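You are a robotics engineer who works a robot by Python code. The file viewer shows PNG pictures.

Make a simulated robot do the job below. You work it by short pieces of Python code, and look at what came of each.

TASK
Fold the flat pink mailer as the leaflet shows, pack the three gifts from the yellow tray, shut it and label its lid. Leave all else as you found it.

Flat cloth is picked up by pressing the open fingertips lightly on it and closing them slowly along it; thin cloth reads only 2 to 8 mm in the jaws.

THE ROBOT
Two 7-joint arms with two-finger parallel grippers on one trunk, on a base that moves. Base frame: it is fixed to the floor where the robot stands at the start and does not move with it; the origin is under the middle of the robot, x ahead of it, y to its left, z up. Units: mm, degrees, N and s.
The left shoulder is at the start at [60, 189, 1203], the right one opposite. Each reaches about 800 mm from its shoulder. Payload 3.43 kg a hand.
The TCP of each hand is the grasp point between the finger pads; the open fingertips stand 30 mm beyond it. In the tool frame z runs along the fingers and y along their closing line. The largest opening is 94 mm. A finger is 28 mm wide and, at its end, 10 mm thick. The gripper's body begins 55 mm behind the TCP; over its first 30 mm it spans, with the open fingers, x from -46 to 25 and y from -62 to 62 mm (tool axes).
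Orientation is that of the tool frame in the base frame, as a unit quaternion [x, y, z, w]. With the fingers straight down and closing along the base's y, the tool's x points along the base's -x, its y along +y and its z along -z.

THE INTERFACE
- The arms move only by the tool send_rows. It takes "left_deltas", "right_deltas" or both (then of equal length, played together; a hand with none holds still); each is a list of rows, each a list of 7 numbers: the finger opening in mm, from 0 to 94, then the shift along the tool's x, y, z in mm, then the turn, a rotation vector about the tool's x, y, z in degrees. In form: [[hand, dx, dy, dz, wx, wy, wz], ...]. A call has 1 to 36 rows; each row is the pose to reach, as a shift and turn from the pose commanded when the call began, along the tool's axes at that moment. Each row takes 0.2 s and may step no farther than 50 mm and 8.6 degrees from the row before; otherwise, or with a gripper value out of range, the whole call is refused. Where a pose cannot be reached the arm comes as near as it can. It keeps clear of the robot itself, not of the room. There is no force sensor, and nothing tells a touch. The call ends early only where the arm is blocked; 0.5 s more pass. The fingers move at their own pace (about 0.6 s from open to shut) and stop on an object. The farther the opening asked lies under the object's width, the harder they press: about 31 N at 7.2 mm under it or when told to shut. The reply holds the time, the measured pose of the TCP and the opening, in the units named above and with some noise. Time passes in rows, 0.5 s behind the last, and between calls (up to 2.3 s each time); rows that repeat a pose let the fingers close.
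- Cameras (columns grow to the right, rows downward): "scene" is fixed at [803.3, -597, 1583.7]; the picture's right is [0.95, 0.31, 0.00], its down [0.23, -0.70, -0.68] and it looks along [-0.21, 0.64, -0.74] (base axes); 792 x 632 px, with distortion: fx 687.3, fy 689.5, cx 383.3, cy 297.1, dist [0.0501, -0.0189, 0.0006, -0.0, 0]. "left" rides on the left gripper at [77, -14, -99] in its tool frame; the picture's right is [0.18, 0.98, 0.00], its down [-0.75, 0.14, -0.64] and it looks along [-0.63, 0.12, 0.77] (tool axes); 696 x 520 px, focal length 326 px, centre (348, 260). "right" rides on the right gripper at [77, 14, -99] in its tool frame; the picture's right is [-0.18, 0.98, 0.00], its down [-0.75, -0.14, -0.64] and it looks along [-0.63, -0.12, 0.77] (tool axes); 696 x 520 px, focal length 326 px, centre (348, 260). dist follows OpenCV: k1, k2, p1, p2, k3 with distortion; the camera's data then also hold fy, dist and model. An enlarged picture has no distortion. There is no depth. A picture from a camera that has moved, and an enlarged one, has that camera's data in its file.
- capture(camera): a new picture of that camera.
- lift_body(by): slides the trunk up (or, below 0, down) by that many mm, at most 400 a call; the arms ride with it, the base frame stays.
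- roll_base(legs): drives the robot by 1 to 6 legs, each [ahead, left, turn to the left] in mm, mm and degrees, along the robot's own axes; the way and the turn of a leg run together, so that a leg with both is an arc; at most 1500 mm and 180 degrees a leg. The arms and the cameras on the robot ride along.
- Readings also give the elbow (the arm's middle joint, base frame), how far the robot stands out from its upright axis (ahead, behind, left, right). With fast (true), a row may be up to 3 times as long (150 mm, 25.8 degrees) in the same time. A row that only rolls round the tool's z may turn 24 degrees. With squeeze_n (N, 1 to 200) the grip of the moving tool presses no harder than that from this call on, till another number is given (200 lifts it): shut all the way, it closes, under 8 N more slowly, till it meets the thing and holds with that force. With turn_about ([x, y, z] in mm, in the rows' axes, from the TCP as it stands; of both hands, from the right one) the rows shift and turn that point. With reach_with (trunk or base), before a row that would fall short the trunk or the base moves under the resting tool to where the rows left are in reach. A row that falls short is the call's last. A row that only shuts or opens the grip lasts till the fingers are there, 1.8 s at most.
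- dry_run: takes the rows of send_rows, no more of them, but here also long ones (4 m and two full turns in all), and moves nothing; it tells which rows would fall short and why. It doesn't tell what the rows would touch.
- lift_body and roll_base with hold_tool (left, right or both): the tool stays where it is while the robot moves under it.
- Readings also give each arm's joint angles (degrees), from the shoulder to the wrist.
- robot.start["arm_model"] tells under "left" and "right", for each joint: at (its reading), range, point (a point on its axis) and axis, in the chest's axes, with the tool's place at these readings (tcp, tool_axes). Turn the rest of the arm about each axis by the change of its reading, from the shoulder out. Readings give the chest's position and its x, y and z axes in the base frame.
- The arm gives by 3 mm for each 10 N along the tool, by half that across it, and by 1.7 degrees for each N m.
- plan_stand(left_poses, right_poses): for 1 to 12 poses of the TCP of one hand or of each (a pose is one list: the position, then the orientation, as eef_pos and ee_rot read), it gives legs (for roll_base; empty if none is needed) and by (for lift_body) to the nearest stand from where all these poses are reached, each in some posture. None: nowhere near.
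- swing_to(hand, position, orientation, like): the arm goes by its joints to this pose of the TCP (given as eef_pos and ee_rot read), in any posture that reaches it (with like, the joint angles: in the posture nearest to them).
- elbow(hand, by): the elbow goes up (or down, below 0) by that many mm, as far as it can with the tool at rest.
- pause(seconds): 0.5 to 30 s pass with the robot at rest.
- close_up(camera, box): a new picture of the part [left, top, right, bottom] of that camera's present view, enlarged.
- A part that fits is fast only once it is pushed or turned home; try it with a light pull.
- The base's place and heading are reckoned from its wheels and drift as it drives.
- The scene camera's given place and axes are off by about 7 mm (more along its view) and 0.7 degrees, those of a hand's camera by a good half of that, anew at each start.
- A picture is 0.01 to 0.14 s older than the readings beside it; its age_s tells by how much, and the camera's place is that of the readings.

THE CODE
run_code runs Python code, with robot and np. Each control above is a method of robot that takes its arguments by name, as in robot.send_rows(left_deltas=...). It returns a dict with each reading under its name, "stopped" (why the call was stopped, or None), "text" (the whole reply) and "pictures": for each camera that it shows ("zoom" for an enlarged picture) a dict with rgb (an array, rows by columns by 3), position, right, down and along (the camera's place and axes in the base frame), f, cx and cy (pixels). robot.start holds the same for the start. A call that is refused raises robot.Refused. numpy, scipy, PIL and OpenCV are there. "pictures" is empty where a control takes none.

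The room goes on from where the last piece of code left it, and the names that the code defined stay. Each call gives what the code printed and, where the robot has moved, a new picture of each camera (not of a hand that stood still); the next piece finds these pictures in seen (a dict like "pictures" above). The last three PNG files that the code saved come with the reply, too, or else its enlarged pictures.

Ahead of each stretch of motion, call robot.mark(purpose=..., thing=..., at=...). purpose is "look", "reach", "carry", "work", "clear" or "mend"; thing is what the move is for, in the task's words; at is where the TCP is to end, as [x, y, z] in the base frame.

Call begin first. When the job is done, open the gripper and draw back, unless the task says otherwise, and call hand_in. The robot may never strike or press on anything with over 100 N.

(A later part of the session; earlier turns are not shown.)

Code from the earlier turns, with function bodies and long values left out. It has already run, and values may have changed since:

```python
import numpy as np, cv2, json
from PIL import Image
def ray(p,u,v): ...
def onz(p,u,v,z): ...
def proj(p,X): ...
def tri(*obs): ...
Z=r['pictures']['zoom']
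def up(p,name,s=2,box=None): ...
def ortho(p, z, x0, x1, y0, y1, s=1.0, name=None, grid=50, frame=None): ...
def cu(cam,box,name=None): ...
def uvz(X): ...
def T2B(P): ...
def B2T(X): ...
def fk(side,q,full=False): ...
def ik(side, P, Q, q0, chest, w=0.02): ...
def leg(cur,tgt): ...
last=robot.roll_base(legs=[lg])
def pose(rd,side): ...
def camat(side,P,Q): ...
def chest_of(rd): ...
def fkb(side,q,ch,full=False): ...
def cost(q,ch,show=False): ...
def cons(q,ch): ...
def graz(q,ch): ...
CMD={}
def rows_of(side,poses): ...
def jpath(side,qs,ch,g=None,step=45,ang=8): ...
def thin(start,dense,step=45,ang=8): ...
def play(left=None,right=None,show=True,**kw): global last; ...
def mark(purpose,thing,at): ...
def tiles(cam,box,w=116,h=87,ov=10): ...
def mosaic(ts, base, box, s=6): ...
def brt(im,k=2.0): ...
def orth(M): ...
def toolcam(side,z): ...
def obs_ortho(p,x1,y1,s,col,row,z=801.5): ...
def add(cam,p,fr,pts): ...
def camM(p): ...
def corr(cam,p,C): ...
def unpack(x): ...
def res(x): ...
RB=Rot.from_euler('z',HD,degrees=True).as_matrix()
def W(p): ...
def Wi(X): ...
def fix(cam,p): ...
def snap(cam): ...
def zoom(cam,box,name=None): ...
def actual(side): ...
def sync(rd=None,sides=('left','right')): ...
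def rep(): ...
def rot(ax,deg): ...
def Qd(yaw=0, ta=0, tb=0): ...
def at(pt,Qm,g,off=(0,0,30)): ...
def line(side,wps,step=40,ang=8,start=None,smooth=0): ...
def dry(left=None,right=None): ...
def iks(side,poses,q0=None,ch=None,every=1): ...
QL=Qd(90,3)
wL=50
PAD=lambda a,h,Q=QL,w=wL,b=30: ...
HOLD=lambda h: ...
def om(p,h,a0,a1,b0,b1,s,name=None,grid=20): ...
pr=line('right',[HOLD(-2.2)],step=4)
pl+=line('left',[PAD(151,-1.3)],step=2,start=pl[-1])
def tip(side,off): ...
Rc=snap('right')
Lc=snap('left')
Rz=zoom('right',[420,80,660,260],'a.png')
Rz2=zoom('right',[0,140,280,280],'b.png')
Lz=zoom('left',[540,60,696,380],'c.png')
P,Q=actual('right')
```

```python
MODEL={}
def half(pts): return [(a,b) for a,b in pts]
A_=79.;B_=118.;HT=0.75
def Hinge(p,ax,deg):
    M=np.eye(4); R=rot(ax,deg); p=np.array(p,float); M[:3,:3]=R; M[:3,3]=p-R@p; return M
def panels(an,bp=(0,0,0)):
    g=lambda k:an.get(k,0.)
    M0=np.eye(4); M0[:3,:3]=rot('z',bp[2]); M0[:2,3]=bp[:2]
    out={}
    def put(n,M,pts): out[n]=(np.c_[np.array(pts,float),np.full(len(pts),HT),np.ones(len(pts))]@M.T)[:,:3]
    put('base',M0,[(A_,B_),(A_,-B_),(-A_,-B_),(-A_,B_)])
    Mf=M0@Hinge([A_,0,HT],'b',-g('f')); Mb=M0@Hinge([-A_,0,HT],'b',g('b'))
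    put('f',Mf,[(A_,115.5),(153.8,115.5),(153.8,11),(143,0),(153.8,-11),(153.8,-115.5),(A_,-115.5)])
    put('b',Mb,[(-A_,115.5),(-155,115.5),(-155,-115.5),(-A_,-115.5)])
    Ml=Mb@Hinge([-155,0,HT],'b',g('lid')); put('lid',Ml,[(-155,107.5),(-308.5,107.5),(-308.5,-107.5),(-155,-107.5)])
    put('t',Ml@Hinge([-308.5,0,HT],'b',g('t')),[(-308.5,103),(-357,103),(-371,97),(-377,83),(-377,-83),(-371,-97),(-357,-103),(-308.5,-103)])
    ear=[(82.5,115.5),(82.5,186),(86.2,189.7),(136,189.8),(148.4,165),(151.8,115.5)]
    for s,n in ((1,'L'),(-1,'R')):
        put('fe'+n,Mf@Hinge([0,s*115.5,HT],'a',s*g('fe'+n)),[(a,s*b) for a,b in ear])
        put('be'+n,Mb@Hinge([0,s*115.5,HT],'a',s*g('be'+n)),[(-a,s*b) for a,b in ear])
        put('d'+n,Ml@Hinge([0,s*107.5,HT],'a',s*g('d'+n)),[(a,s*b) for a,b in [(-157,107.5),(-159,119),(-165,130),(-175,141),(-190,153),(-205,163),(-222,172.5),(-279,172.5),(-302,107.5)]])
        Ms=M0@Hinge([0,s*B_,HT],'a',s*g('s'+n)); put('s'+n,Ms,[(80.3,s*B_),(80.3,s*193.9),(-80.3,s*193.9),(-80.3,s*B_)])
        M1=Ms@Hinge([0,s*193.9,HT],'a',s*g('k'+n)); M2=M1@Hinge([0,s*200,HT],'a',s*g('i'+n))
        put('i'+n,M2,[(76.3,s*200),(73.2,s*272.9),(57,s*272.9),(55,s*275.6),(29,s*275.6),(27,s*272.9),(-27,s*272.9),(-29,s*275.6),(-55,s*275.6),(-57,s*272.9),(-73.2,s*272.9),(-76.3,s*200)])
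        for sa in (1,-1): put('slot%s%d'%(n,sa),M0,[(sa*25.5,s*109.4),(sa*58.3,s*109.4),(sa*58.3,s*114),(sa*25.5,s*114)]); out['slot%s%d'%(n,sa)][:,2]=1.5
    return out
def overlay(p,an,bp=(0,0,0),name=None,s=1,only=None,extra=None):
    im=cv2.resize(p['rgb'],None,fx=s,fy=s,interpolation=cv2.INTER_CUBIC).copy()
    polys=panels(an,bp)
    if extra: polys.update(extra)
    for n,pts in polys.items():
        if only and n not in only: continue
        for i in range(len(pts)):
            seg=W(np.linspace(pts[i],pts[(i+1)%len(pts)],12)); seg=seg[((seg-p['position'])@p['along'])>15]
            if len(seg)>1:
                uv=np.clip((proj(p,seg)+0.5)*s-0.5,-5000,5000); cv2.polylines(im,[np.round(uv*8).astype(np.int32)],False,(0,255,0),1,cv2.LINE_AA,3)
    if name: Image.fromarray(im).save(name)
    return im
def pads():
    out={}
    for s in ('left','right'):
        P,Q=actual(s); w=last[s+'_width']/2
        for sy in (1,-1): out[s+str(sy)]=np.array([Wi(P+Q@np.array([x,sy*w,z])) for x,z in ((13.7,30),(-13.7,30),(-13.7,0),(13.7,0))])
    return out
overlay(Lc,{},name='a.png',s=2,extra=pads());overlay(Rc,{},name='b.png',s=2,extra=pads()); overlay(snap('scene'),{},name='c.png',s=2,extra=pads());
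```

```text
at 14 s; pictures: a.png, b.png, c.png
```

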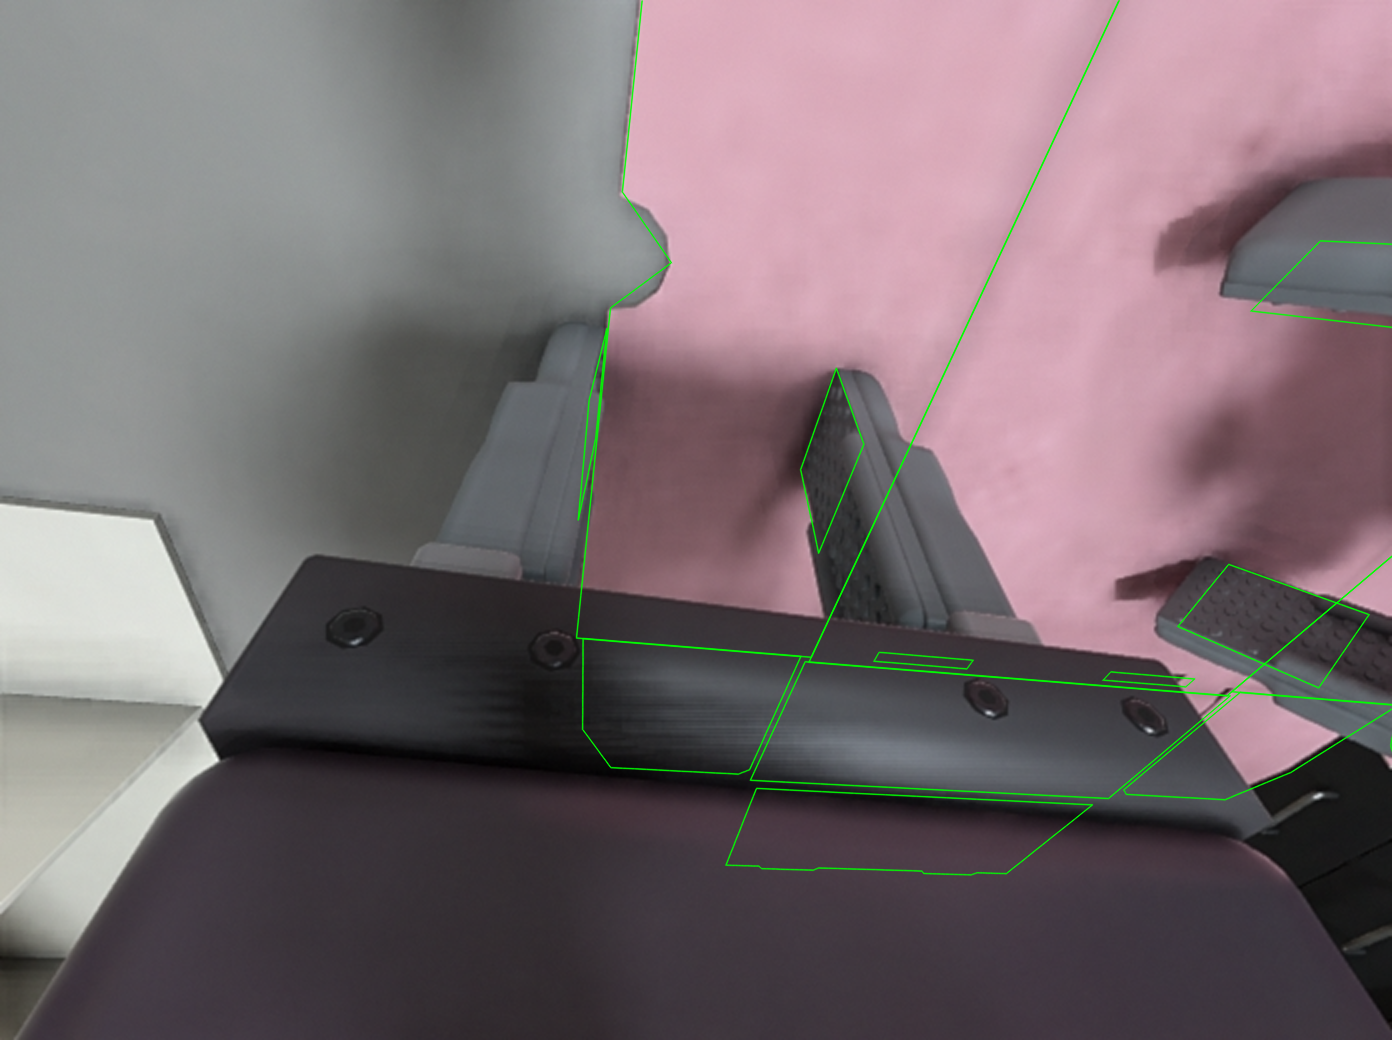

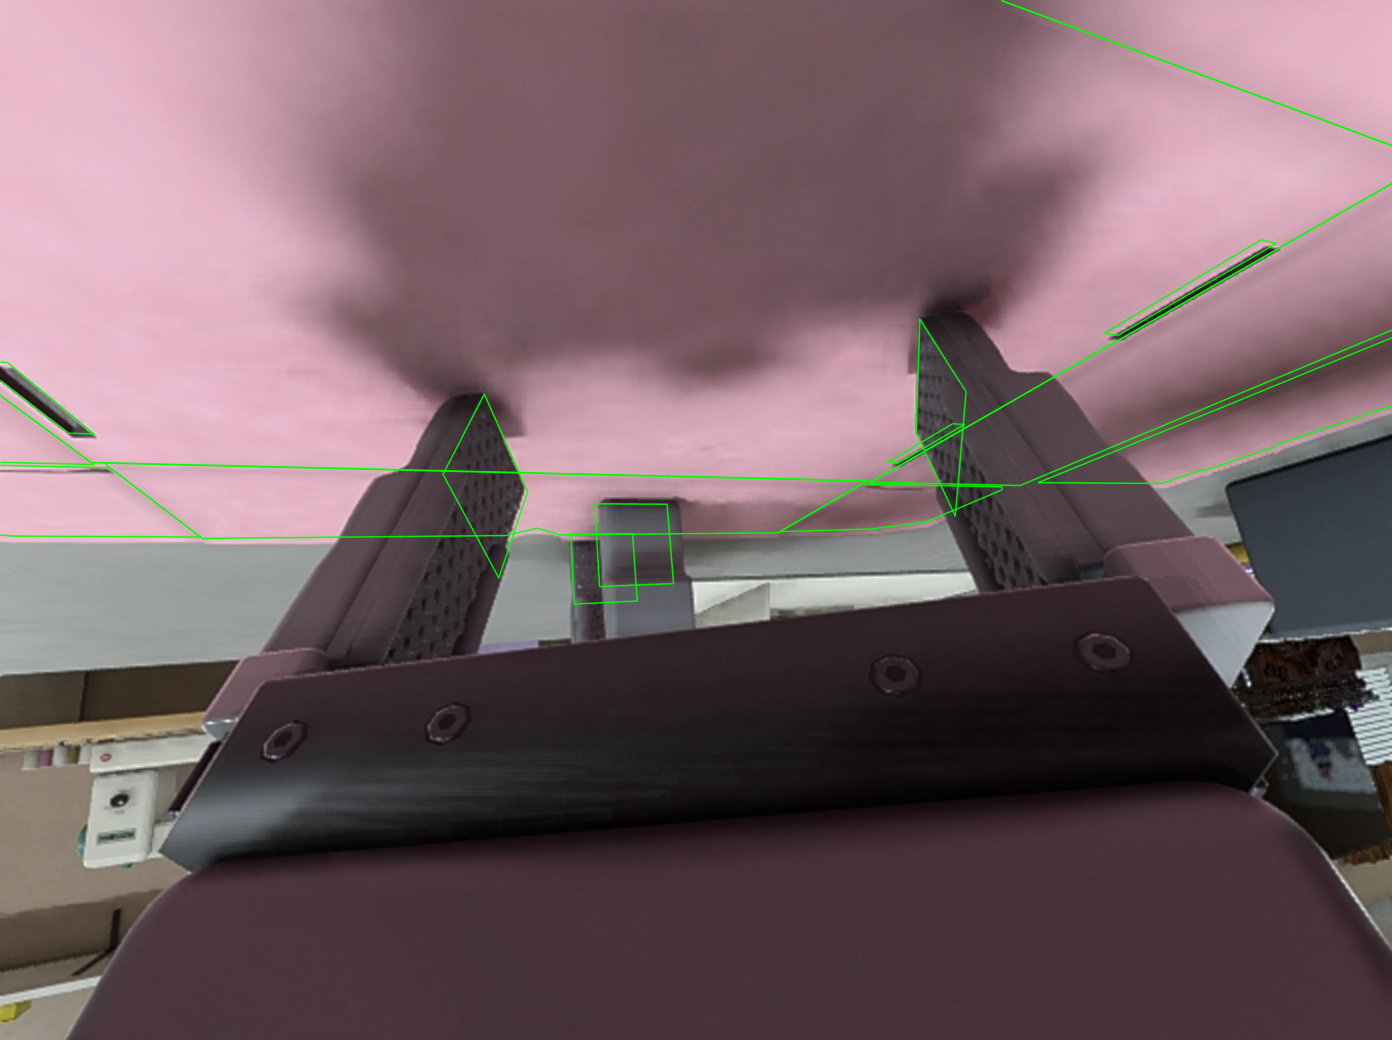

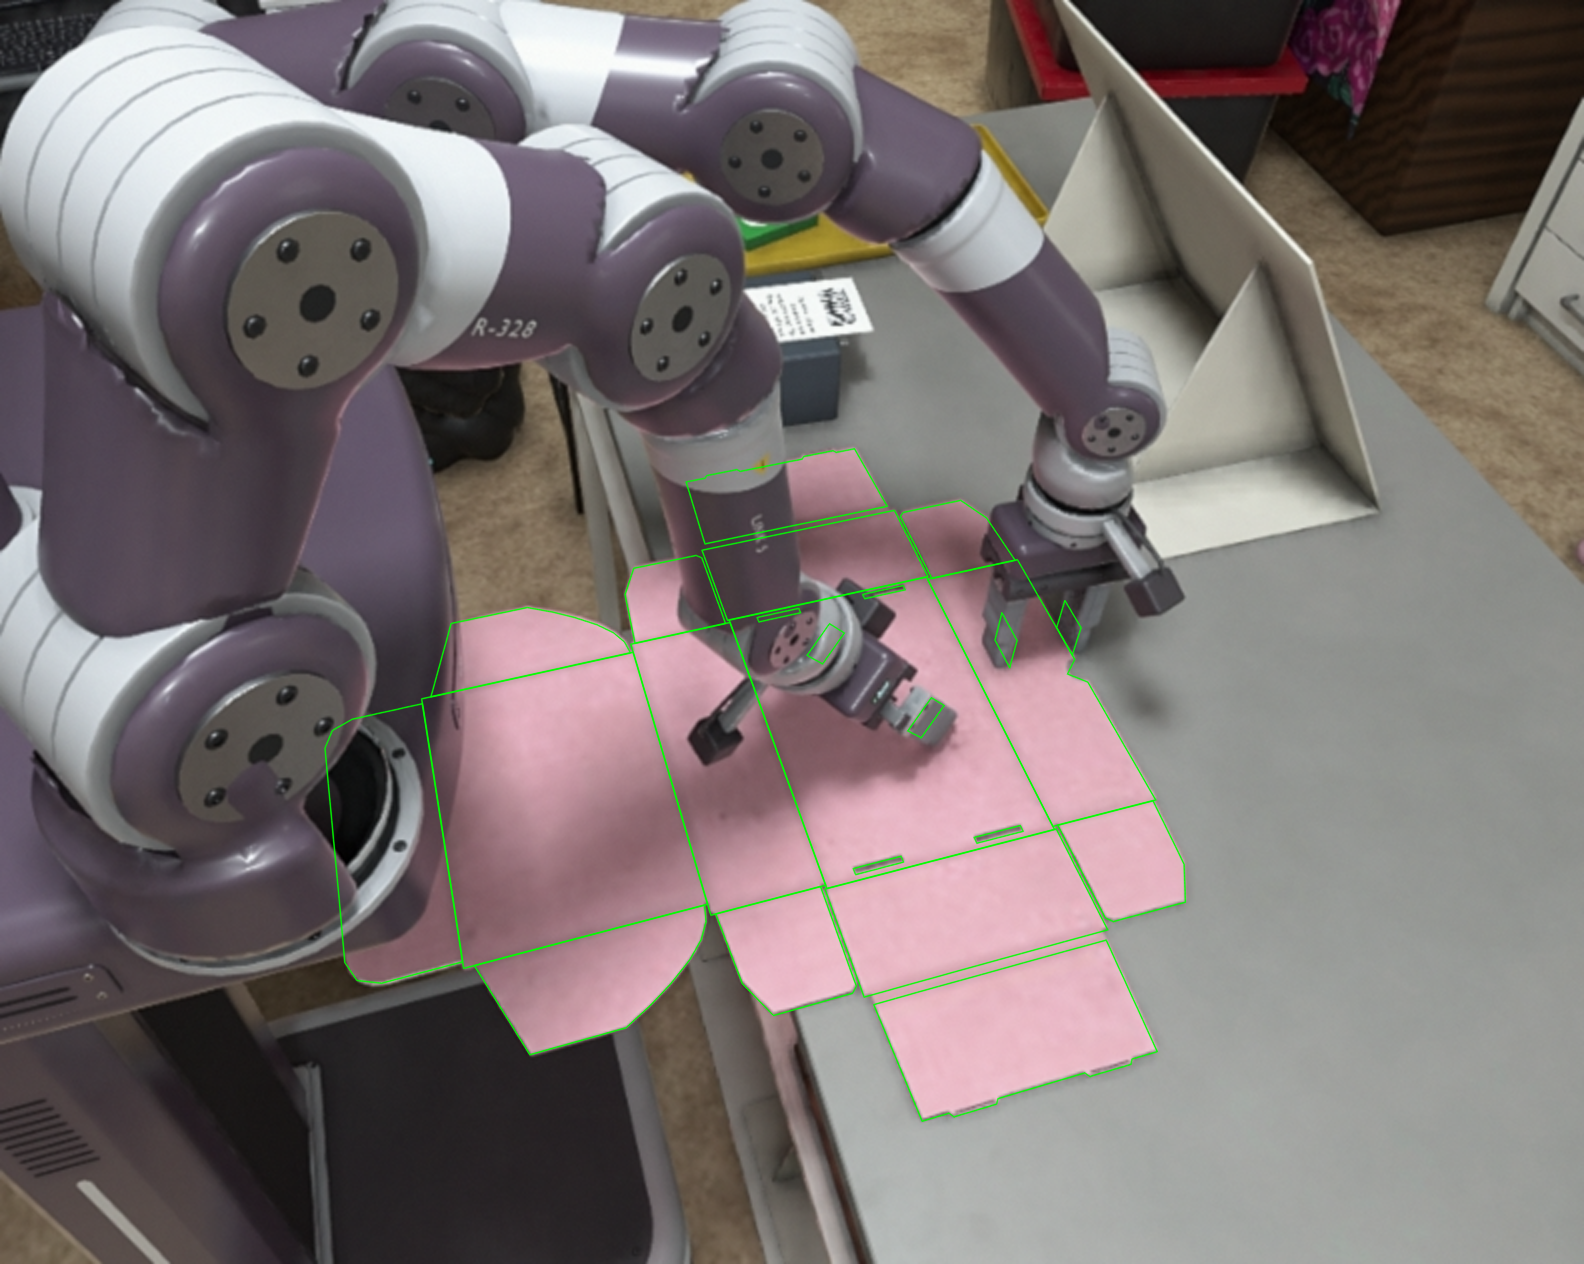

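```python
def arcF(th,bias=3.3,Q=QL,w=wL):
    t=np.radians(th); return PAD(79+75*np.cos(t)+0.75*np.sin(t)-bias,0.75+75*np.sin(t)-0.75*np.cos(t),Q,w)
pl=[arcF(t) for t in (0,2,5,9,14,19,24,29,34,40)]
mark('work','pink mailer: front wall',pl[-1][0])
play(pl)
print(tip('left',(0,-25,30)))
Lz=zoom('left',[240,70,470,260],'b.png')
```

```text
STOPPED stopped in row 6 (right hand): the arm was blocked; the commanded pose is now the measured one
time: 15.8
left_eef_pos: [782.0, 107.8, 840.6]
left_ee_rot: [0.889, -0.458, -0.009, 0.019]
left_width: 49.9
left_joint angles: [-18.4, 75.8, 4.5, 59.6, 1.2, 42.2, 107.6]
left_elbow: [592.9, 51.2, 1230.3]
right_eef_pos: [683.8, 15.8, 835.4]
right_ee_rot: [-0.51, 0.807, 0.16, 0.253]
right_width: 93.5
right_joint angles: [-29.2, 23.0, 84.1, 63.4, 0.1, -25.4, -0.1]
right_elbow: [600.4, -161.0, 1266.8]
left joints allow a turn about the tool's z of: [280.0, -60.0]
trunk travel left (down, up): [-772.0, 218.0]
robot x, y, heading: [352.4, -229.9, 35.3]
stands out: [605.0, 251.0, 272.0, 278.0]
chest position: [355.8, -225.4, 1199.2]
chest axes: [[0.8162, 0.5778, -0.003], [-0.5778, 0.8162, -0.0001], [0.0024, 0.0018, 1.0]]
stopped in row 6 (right hand): the arm was blocked; the commanded pose is now the measured one
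[151.7  29.5  12. ]
at 16 s; pictures: scene, left, b.png
```

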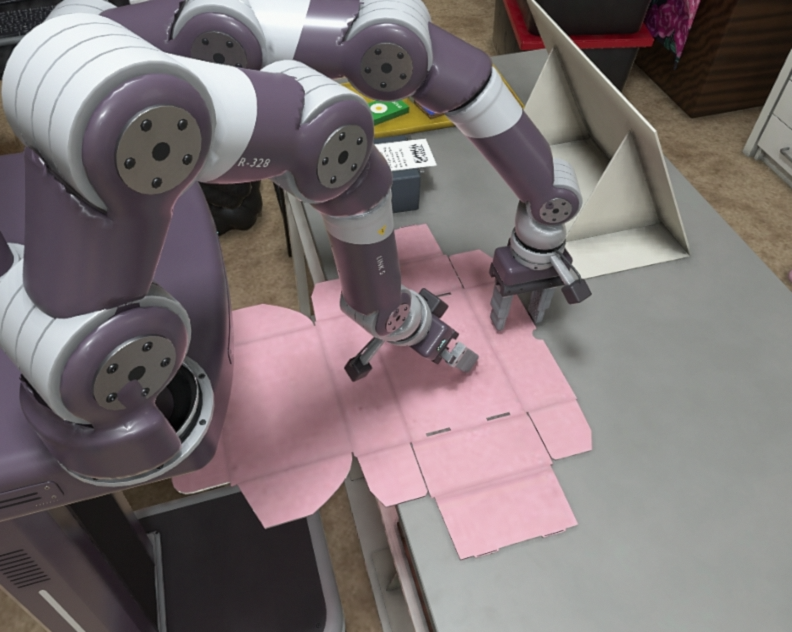

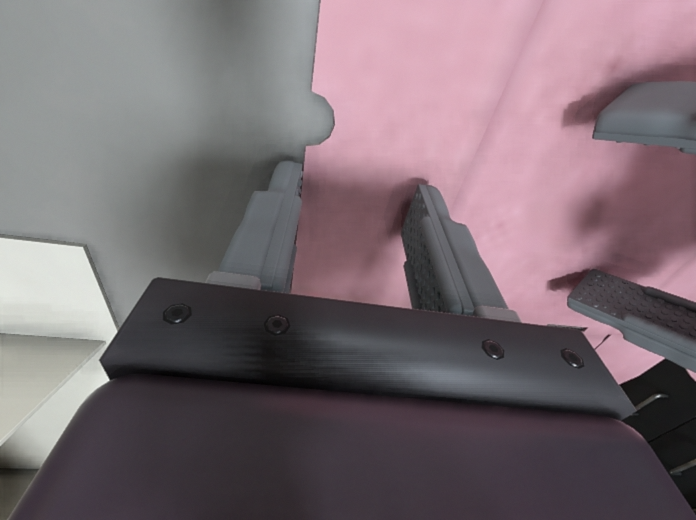

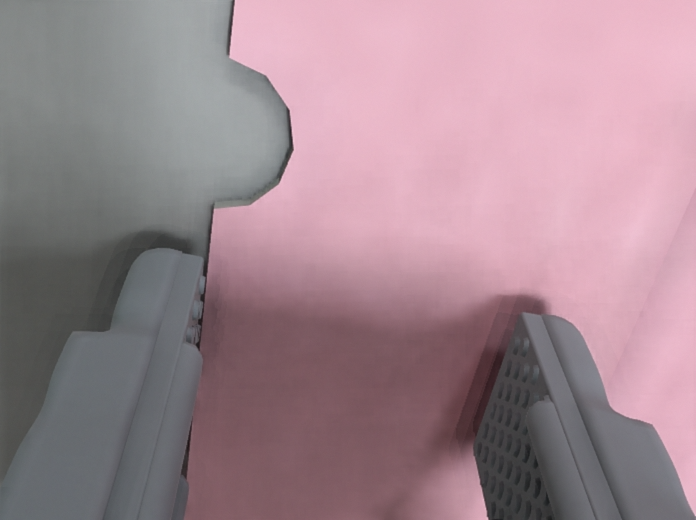

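```python
sync(); rep()
def slots_scene(box=(410,395,530,455)):
    z=zoom('scene',box); im=om(z,1.5,-100,100,-140,-80,6,None,0); g=im.astype(int); m=((g[...,0]-g[...,1])<22)&(g.sum(2)>0)
    n,lab,st,cen=cv2.connectedComponentsWithStats(m.astype(np.uint8))
    return [(np.array([100-c[1]/6,-80-c[0]/6]),s[4]) for c,s in zip(cen[1:],st[1:]) if 2000<s[4]<9000]
print(slots_scene())
om(Lz,1.5,120,190,-30,80,8,'c.png',10);
overlay(snap('right'),{},name='b.png',s=2,extra=pads());
print(tip('right',(13.7,52,30)),tip('right',(13.7,-52,30)))
```

```text
left tcp [127.9  29.6  43. ] err [0. 0. 0.] roterr [0. 0. 0.] w 49.9 q [-18.4, 75.8, 4.5, 59.6, 1.2, 42.2, 107.6]
right tcp [-7.4 12.8 37.1] err [0. 0. 0.] roterr [0. 0. 0.] w 93.5 q [-29.2, 23.0, 84.1, 63.4, 0.1, -25.4, -0.1]
t 15.8 chest [-413.6    6.3  399.5]
[(array([  41.3, -110.8]), np.int32(5425)), (array([ -42.2, -110.9]), np.int32(5441))]
[-27.6  61.1   4.6] [ 23.2 -29.7   4.7]
at 16 s; pictures: c.png, b.png
```

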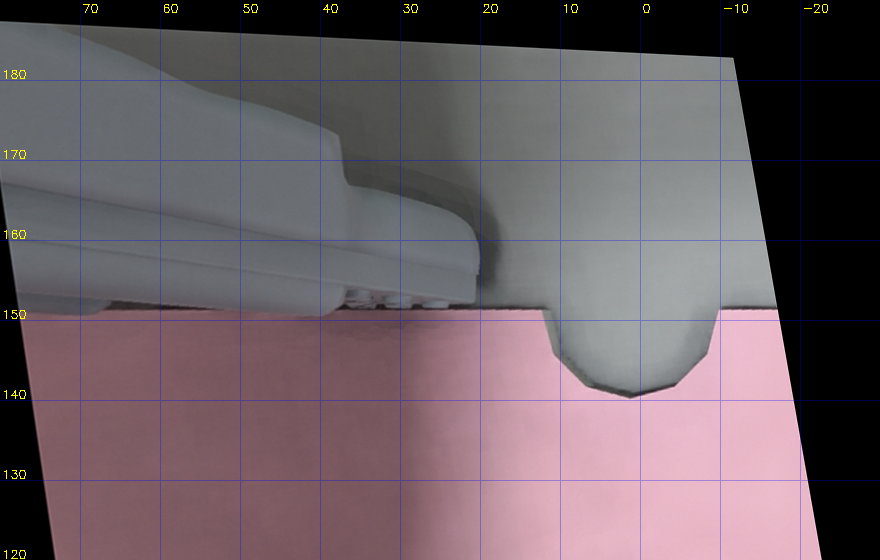

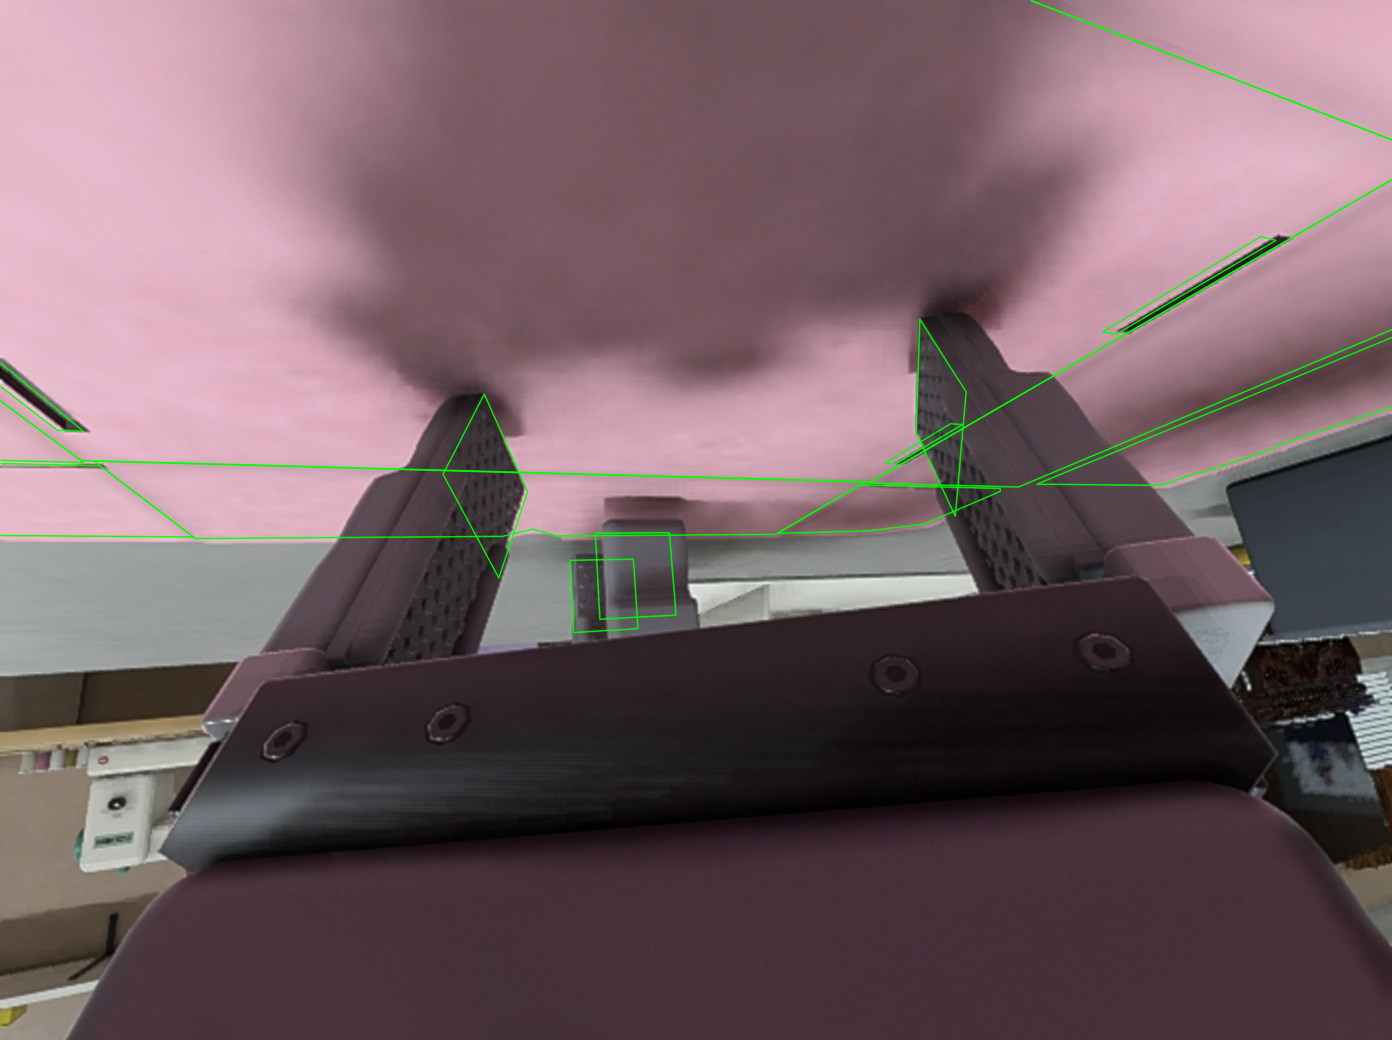

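```python
def shift(side,d,start=None,g=None):
    P,Q,g0=start if start is not None else CMD[side]; return (P+RB@np.array(d,float),Q,g0 if g is None else g)
pr=[shift('right',[0,0,-1.5]),shift('right',[0,0,-3])]
pl=[PAD(154.5,7),PAD(155,2),PAD(154.5,-1.5),PAD(152,-1.5),PAD(150,-1.5),PAD(148.5,-1.5)]
mark('mend','pink mailer: front wall',pl[-1][0])
play(pl,pr)
print(tip('left',(0,-25,30)))
Lz=zoom('left',[260,130,376,217],'b.png'); Rz=zoom('right',[250,220,366,307],'c.png'); print(slots_scene())
```

```text
left tcp [128.6  29.8  32.3] err [ 3.5 -0.2  2.6] roterr [ 0.  -0.6 -0.1] w 49.4 q [-18.4, 78.2, 4.0, 57.1, 1.1, 43.0, 107.6]
right tcp [-8.6 13.7 36.9] err [-1.2  0.9  2.8] roterr [0.  0.  0.1] w 93.5 q [-29.2, 23.3, 84.1, 63.2, -0.1, -25.6, 0.0]
t 17.3 chest [-416.1    6.7  400.8]
[152.3  29.8   1.3]
[(array([  41.3, -110.9]), np.int32(5413)), (array([ -42.3, -111. ]), np.int32(5441))]
at 17 s; pictures: scene, left, b.png, c.png
```

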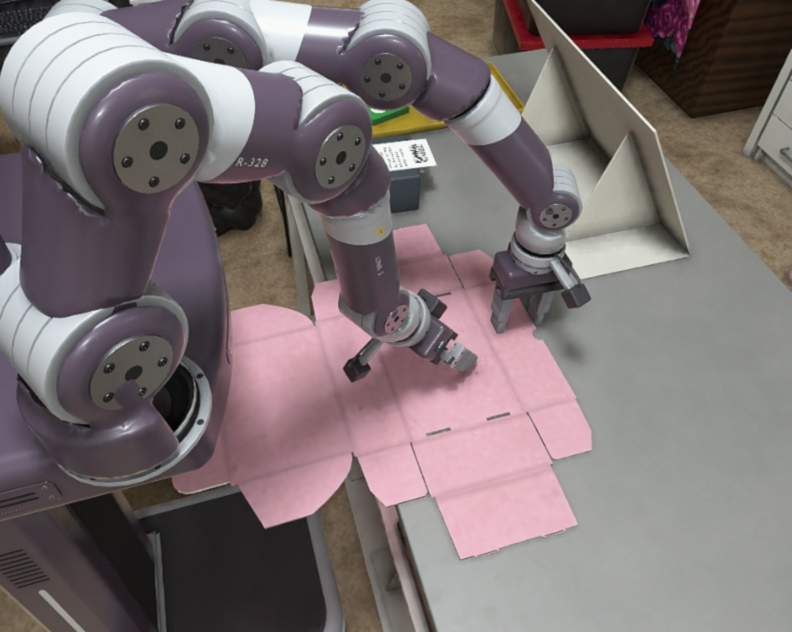

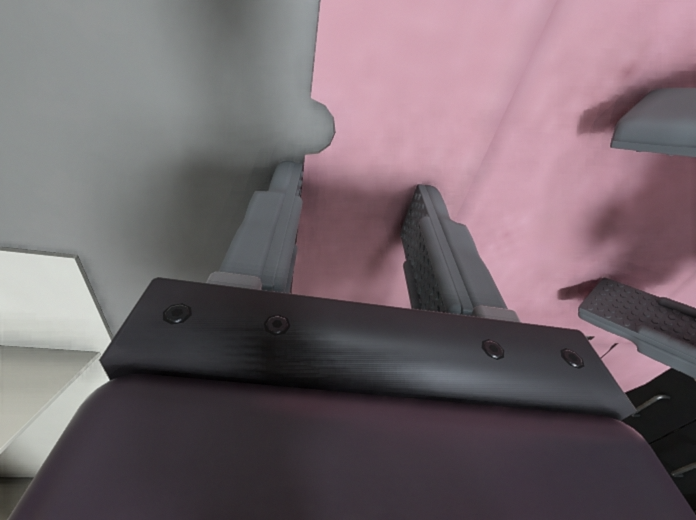

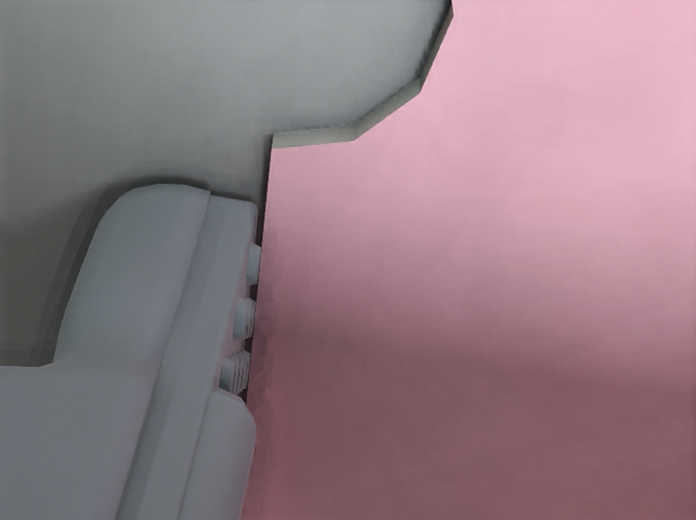

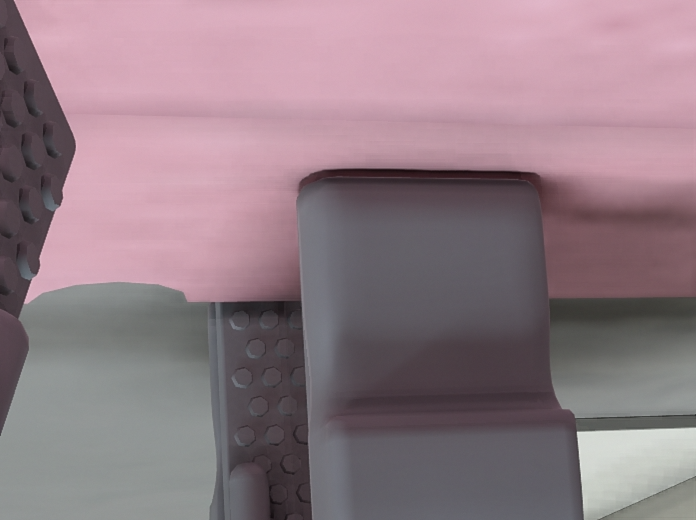

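```python
pl=[arcF(t,5.6) for t in (0,2,4,7,10)]
mark('work','pink mailer: front wall',pl[-1][0])
play(pl)
print(tip('left',(0,-25,30)))
Lz=zoom('left',[260,130,376,217],'b.png'); Rz=zoom('right',[250,220,366,307],'c.png'); print(slots_scene())
```

```text
left tcp [123.2  32.1  43.5] err [-0.8  2.1 -0.8] roterr [ 0.1 -0.3 -0. ] w 49.9 q [-18.5, 75.2, 4.9, 60.1, 1.3, 42.3, 107.6]
right tcp [-8.6 13.6 36.9] err [-1.2  0.8  2.8] roterr [ 0.1 -0.   0.1] w 93.5 q [-29.2, 23.3, 84.1, 63.2, 0.0, -25.6, 0.0]
t 18.8 chest [-416.     6.4  400.7]
[146.8  32.1  12.3]
[(array([  41.3, -110.8]), np.int32(5441)), (array([ -42.3, -111. ]), np.int32(5434))]
at 19 s; pictures: scene, left, b.png, c.png
```

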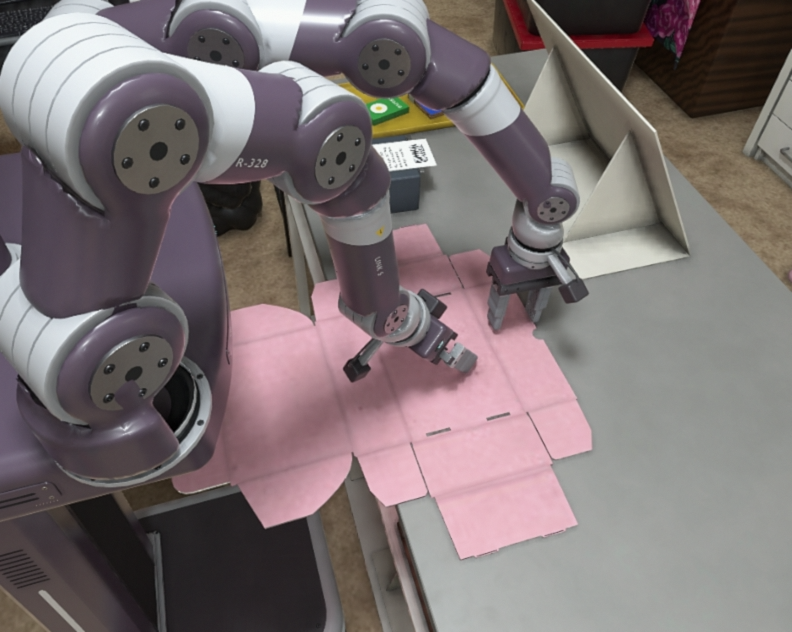

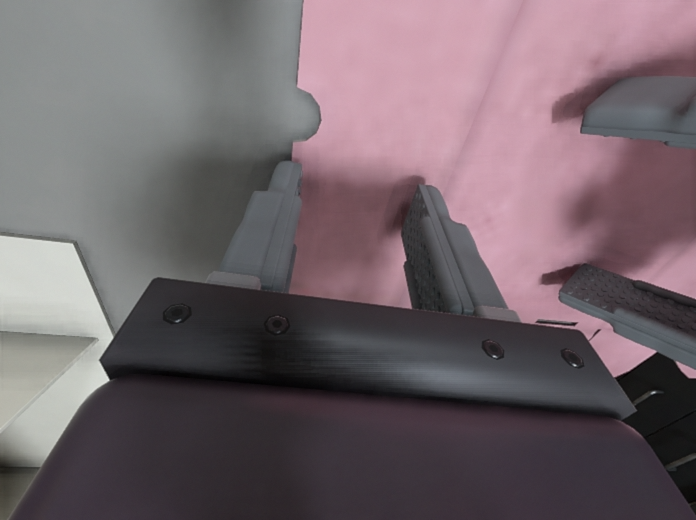

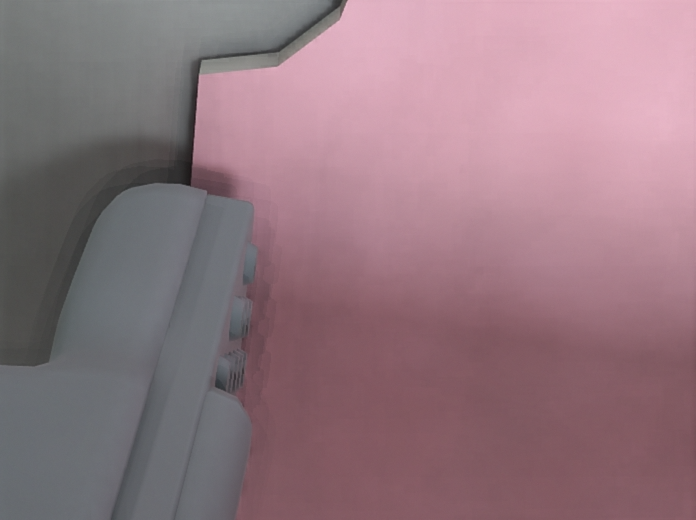

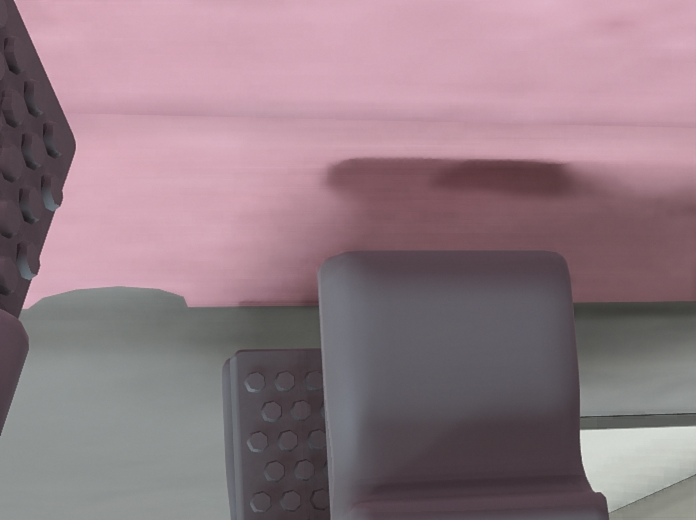

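```python
pl=[PAD(154,8),PAD(156,3),PAD(156,0.0),PAD(153.5,0.0),PAD(151.5,0.0)]
pl+=[(pl[-1][0],pl[-1][1],0.)]
mark('mend','pink mailer: front wall',pl[-1][0])
play(pl,squeeze_n=3)
print(tip('left',(0,-last['left_width']/2,30)))
Lz=zoom('left',[260,130,376,217],'b.png'); Rz=zoom('right',[250,220,366,307],'c.png'); print(slots_scene())
```

```text
left tcp [127.9  30.9  32.5] err [-0.2  0.9  1.2] roterr [ 0.1 -0.5  0. ] w 47.6 q [-18.2, 78.2, 4.1, 56.8, 1.2, 43.1, 107.4]
right tcp [-8.6 13.6 36.9] err [-1.2  0.8  2.8] roterr [ 0.1 -0.   0.1] w 93.5 q [-29.2, 23.3, 84.1, 63.2, 0.0, -25.6, 0.0]
t 25.0 chest [-416.2    6.4  400.8]
[150.3  30.9   1.5]
[(array([  41.3, -110.8]), np.int32(5424)), (array([ -42.3, -111. ]), np.int32(5448))]
at 26 s; pictures: scene, left, b.png, c.png
```

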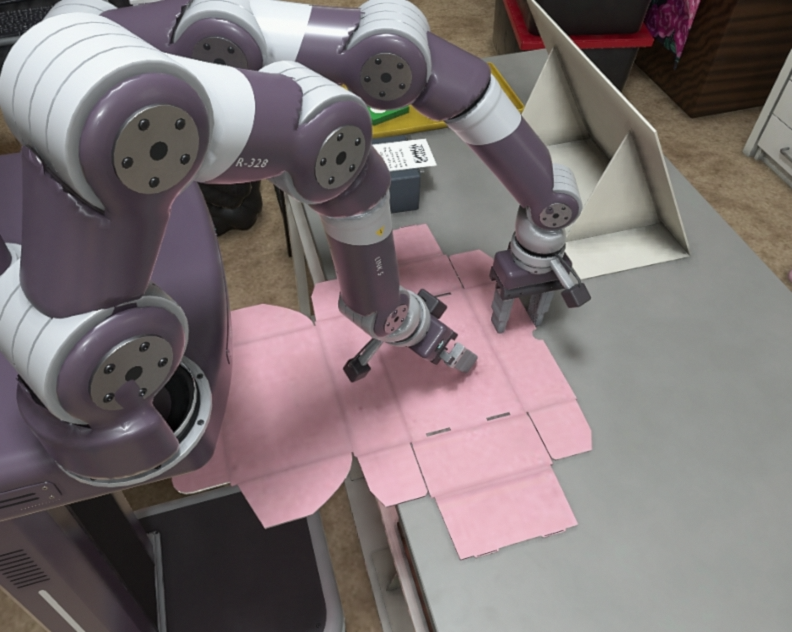

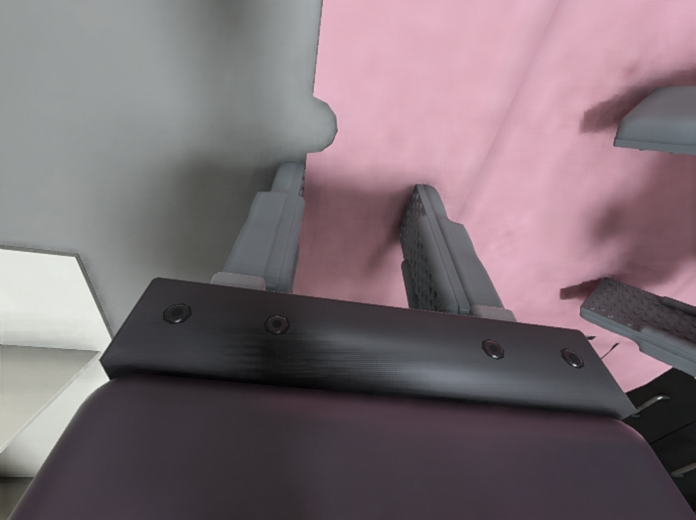

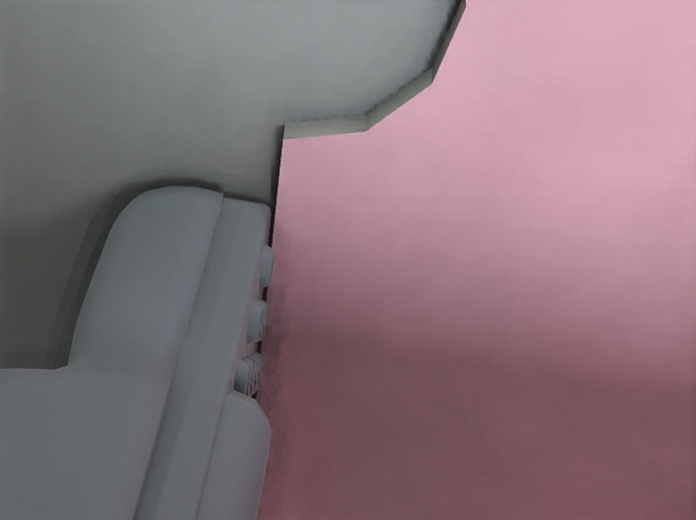

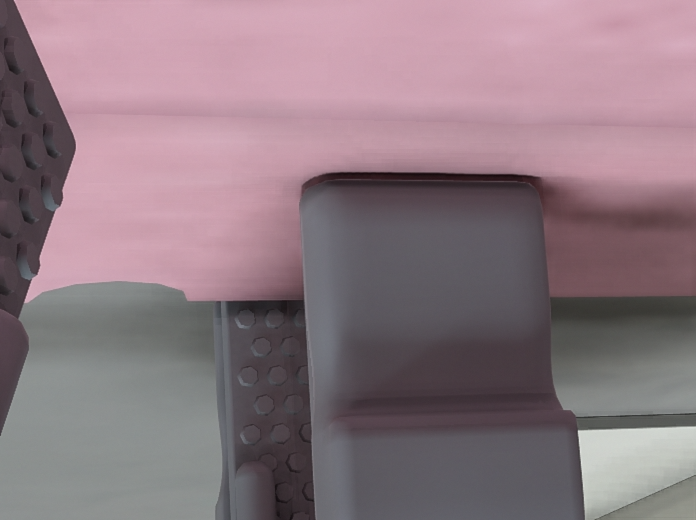

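```python
pl=[shift('left',[0,0,d]) for d in (1.5,3,4.5)]
mark('work','pink mailer: front wall',pl[-1][0])
play(pl)
print(tip('left',(0,-last['left_width']/2,30)))
Lz=zoom('left',[260,130,376,217],'b.png'); Rz=zoom('right',[250,220,366,307],'c.png'); print(slots_scene())
```

```text
left tcp [130.   31.2  34.7] err [ 1.9  1.2 -1.1] roterr [ 0.1 -0.7 -0. ] w 47.3 q [-18.3, 77.4, 4.4, 57.6, 1.1, 42.6, 107.6]
right tcp [-8.6 13.7 36.8] err [-1.2  0.8  2.7] roterr [0.  0.  0.1] w 93.5 q [-29.2, 23.2, 84.2, 63.3, 0.1, -25.6, -0.1]
t 27.2 chest [-416.4    5.4  399.3]
[152.5  31.2   3.8]
[(array([  41.3, -110.8]), np.int32(5432)), (array([ -42.3, -111. ]), np.int32(5435))]
at 28 s; pictures: scene, b.png, c.png
```

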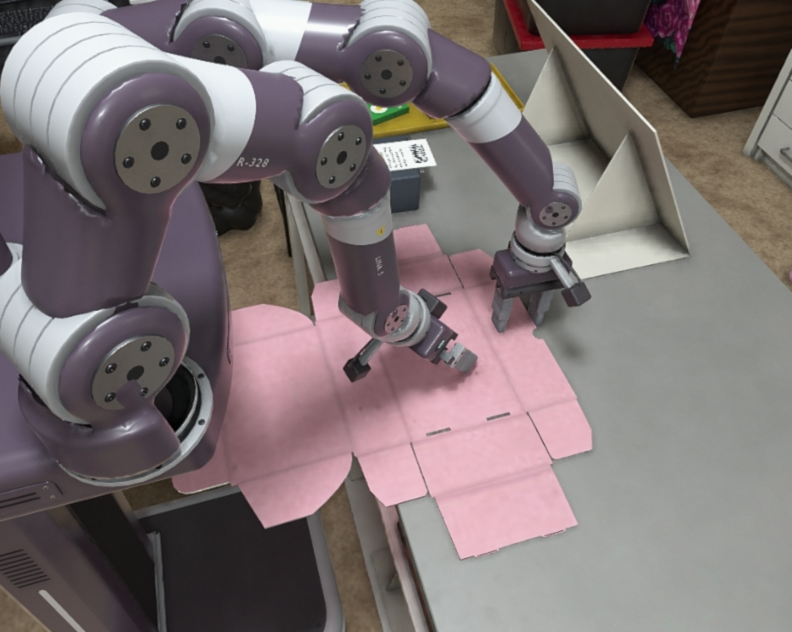

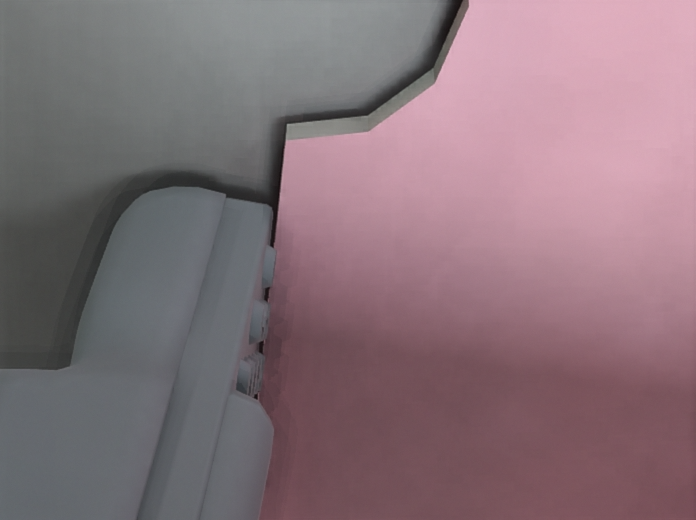

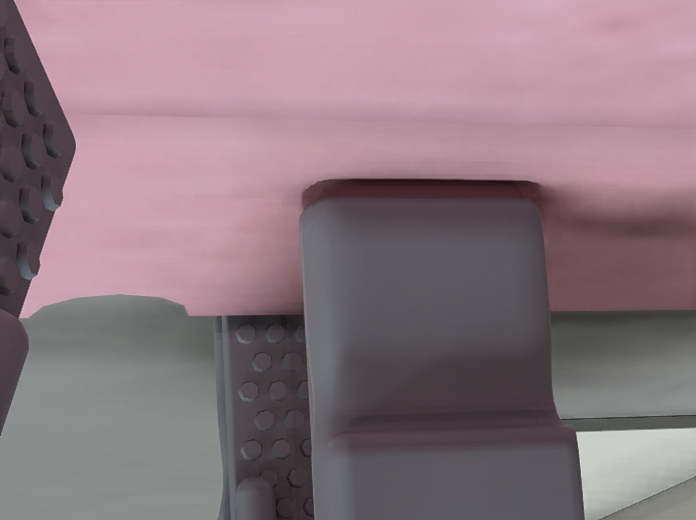

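```python
def arcF2(th,bias=0.):
    t=np.radians(th); P,Q,_=PAD(151.5-75*(1-np.cos(t))+0.75*np.sin(t)-bias,2.3+75*np.sin(t)); return (P,Q,0.)
pl=[arcF2(t,t/30) for t in (3.5,6,9,12,15,18,21.5,25)]
mark('work','pink mailer: front wall',pl[-1][0])
play(pl)
print(tip('left',(0,-last['left_width']/2,30)))
Lz=zoom('left',[260,130,376,217],'b.png'); Rz=zoom('right',[230,220,404,350],'c.png'); print(slots_scene())
```

```text
left tcp [118.8  30.2  64.2] err [-1.8  0.2 -1.1] roterr [ 0.1 -0.3 -0.1] w 24.5 q [-18.7, 71.0, 5.8, 63.4, 1.2, 42.3, 107.9]
right tcp [-8.6 13.6 36.9] err [-1.2  0.8  2.8] roterr [ 0.1 -0.   0.1] w 93.5 q [-29.2, 23.3, 84.1, 63.2, 0.0, -25.6, 0.0]
t 30.6 chest [-417.1    5.3  399.4]
[131.   30.3  31.9]
[(array([  41.3, -110.9]), np.int32(5422)), (array([ -42.3, -111. ]), np.int32(5430))]
at 32 s; pictures: scene, left, b.png, c.png
```

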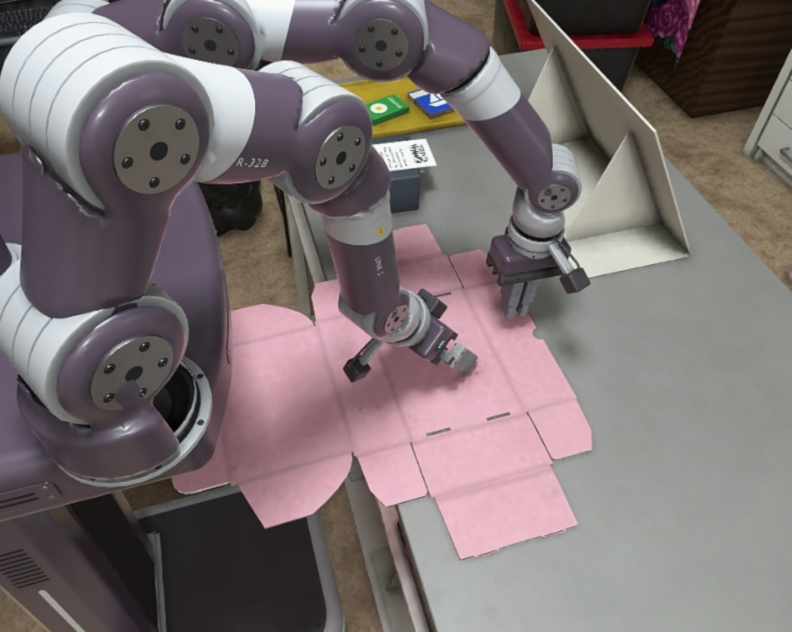

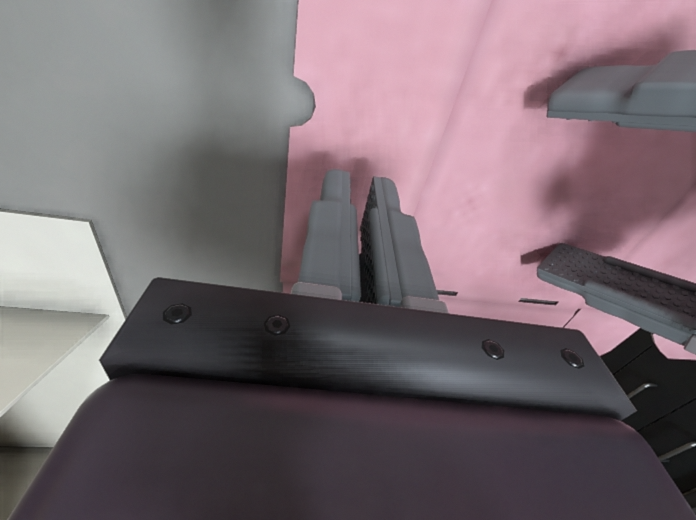

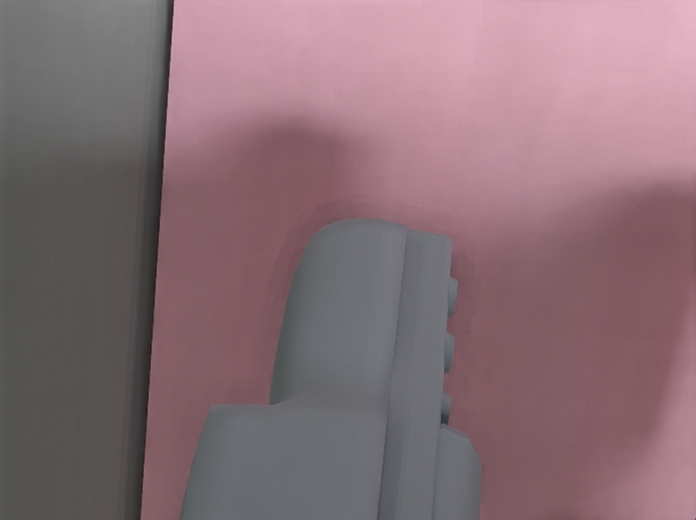

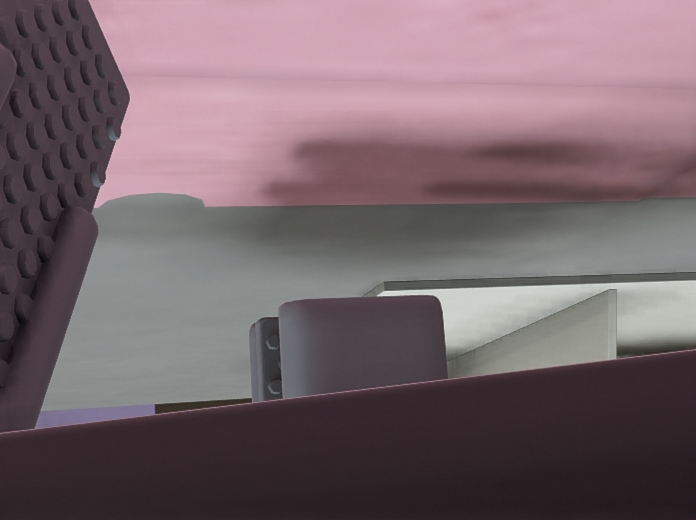

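```python
pl=[PAD(150,20),PAD(157,8),PAD(157,2.5),PAD(156.5,0.3),PAD(153.5,0.3),PAD(151.5,0.3)]
pl+=[(pl[-1][0],pl[-1][1],0.)]
pr=[shift('right',[0,0,-1.2])]
mark('mend','pink mailer: front wall',pl[-1][0])
play(pl,pr,squeeze_n=8)
Rz=zoom('right',[250,220,366,307],'a.png')
pl=[arcF2(t) for t in (-0.5,1,2.5,4,6,8,10)]
mark('work','pink mailer: front wall',pl[-1][0])
play(pl)
print(tip('left',(0,-last['left_width']/2,30)))
Lz=zoom('left',[260,130,376,217],'b.png'); Rz=zoom('right',[250,220,366,307],'c.png'); print(slots_scene())
```

```text
left tcp [129.3  30.1  32.3] err [1.2 0.1 0.7] roterr [ 0.1 -0.4 -0. ] w 48.7 q [-18.4, 78.3, 4.4, 56.2, 1.1, 43.6, 107.7]
right tcp [-8.6 13.6 36.8] err [-1.2  0.8  3.9] roterr [ 0.1 -0.1  0.1] w 93.5 q [-29.2, 23.4, 84.1, 63.1, 0.0, -25.7, 0.0]
t 38.3 chest [-416.5    6.4  398.7]
left tcp [126.2  31.2  45.1] err [-0.9  1.2 -1.5] roterr [-0.  -0.2 -0. ] w 33.4 q [-18.2, 75.5, 5.0, 58.6, 1.3, 43.4, 107.4]
right tcp [-8.9 13.4 36.8] err [-1.5  0.6  3.9] roterr [ 0.1 -0.   0.1] w 93.5 q [-29.2, 23.3, 84.1, 63.2, 0.0, -25.7, 0.0]
t 40.4 chest [-416.4    6.2  398.7]
[140.8  30.1  15.3]
[(array([  41.1, -110.8]), np.int32(5449)), (array([ -42.6, -111.1]), np.int32(5460))]
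at 41 s; pictures: scene, left, a.png, b.png, c.png
```

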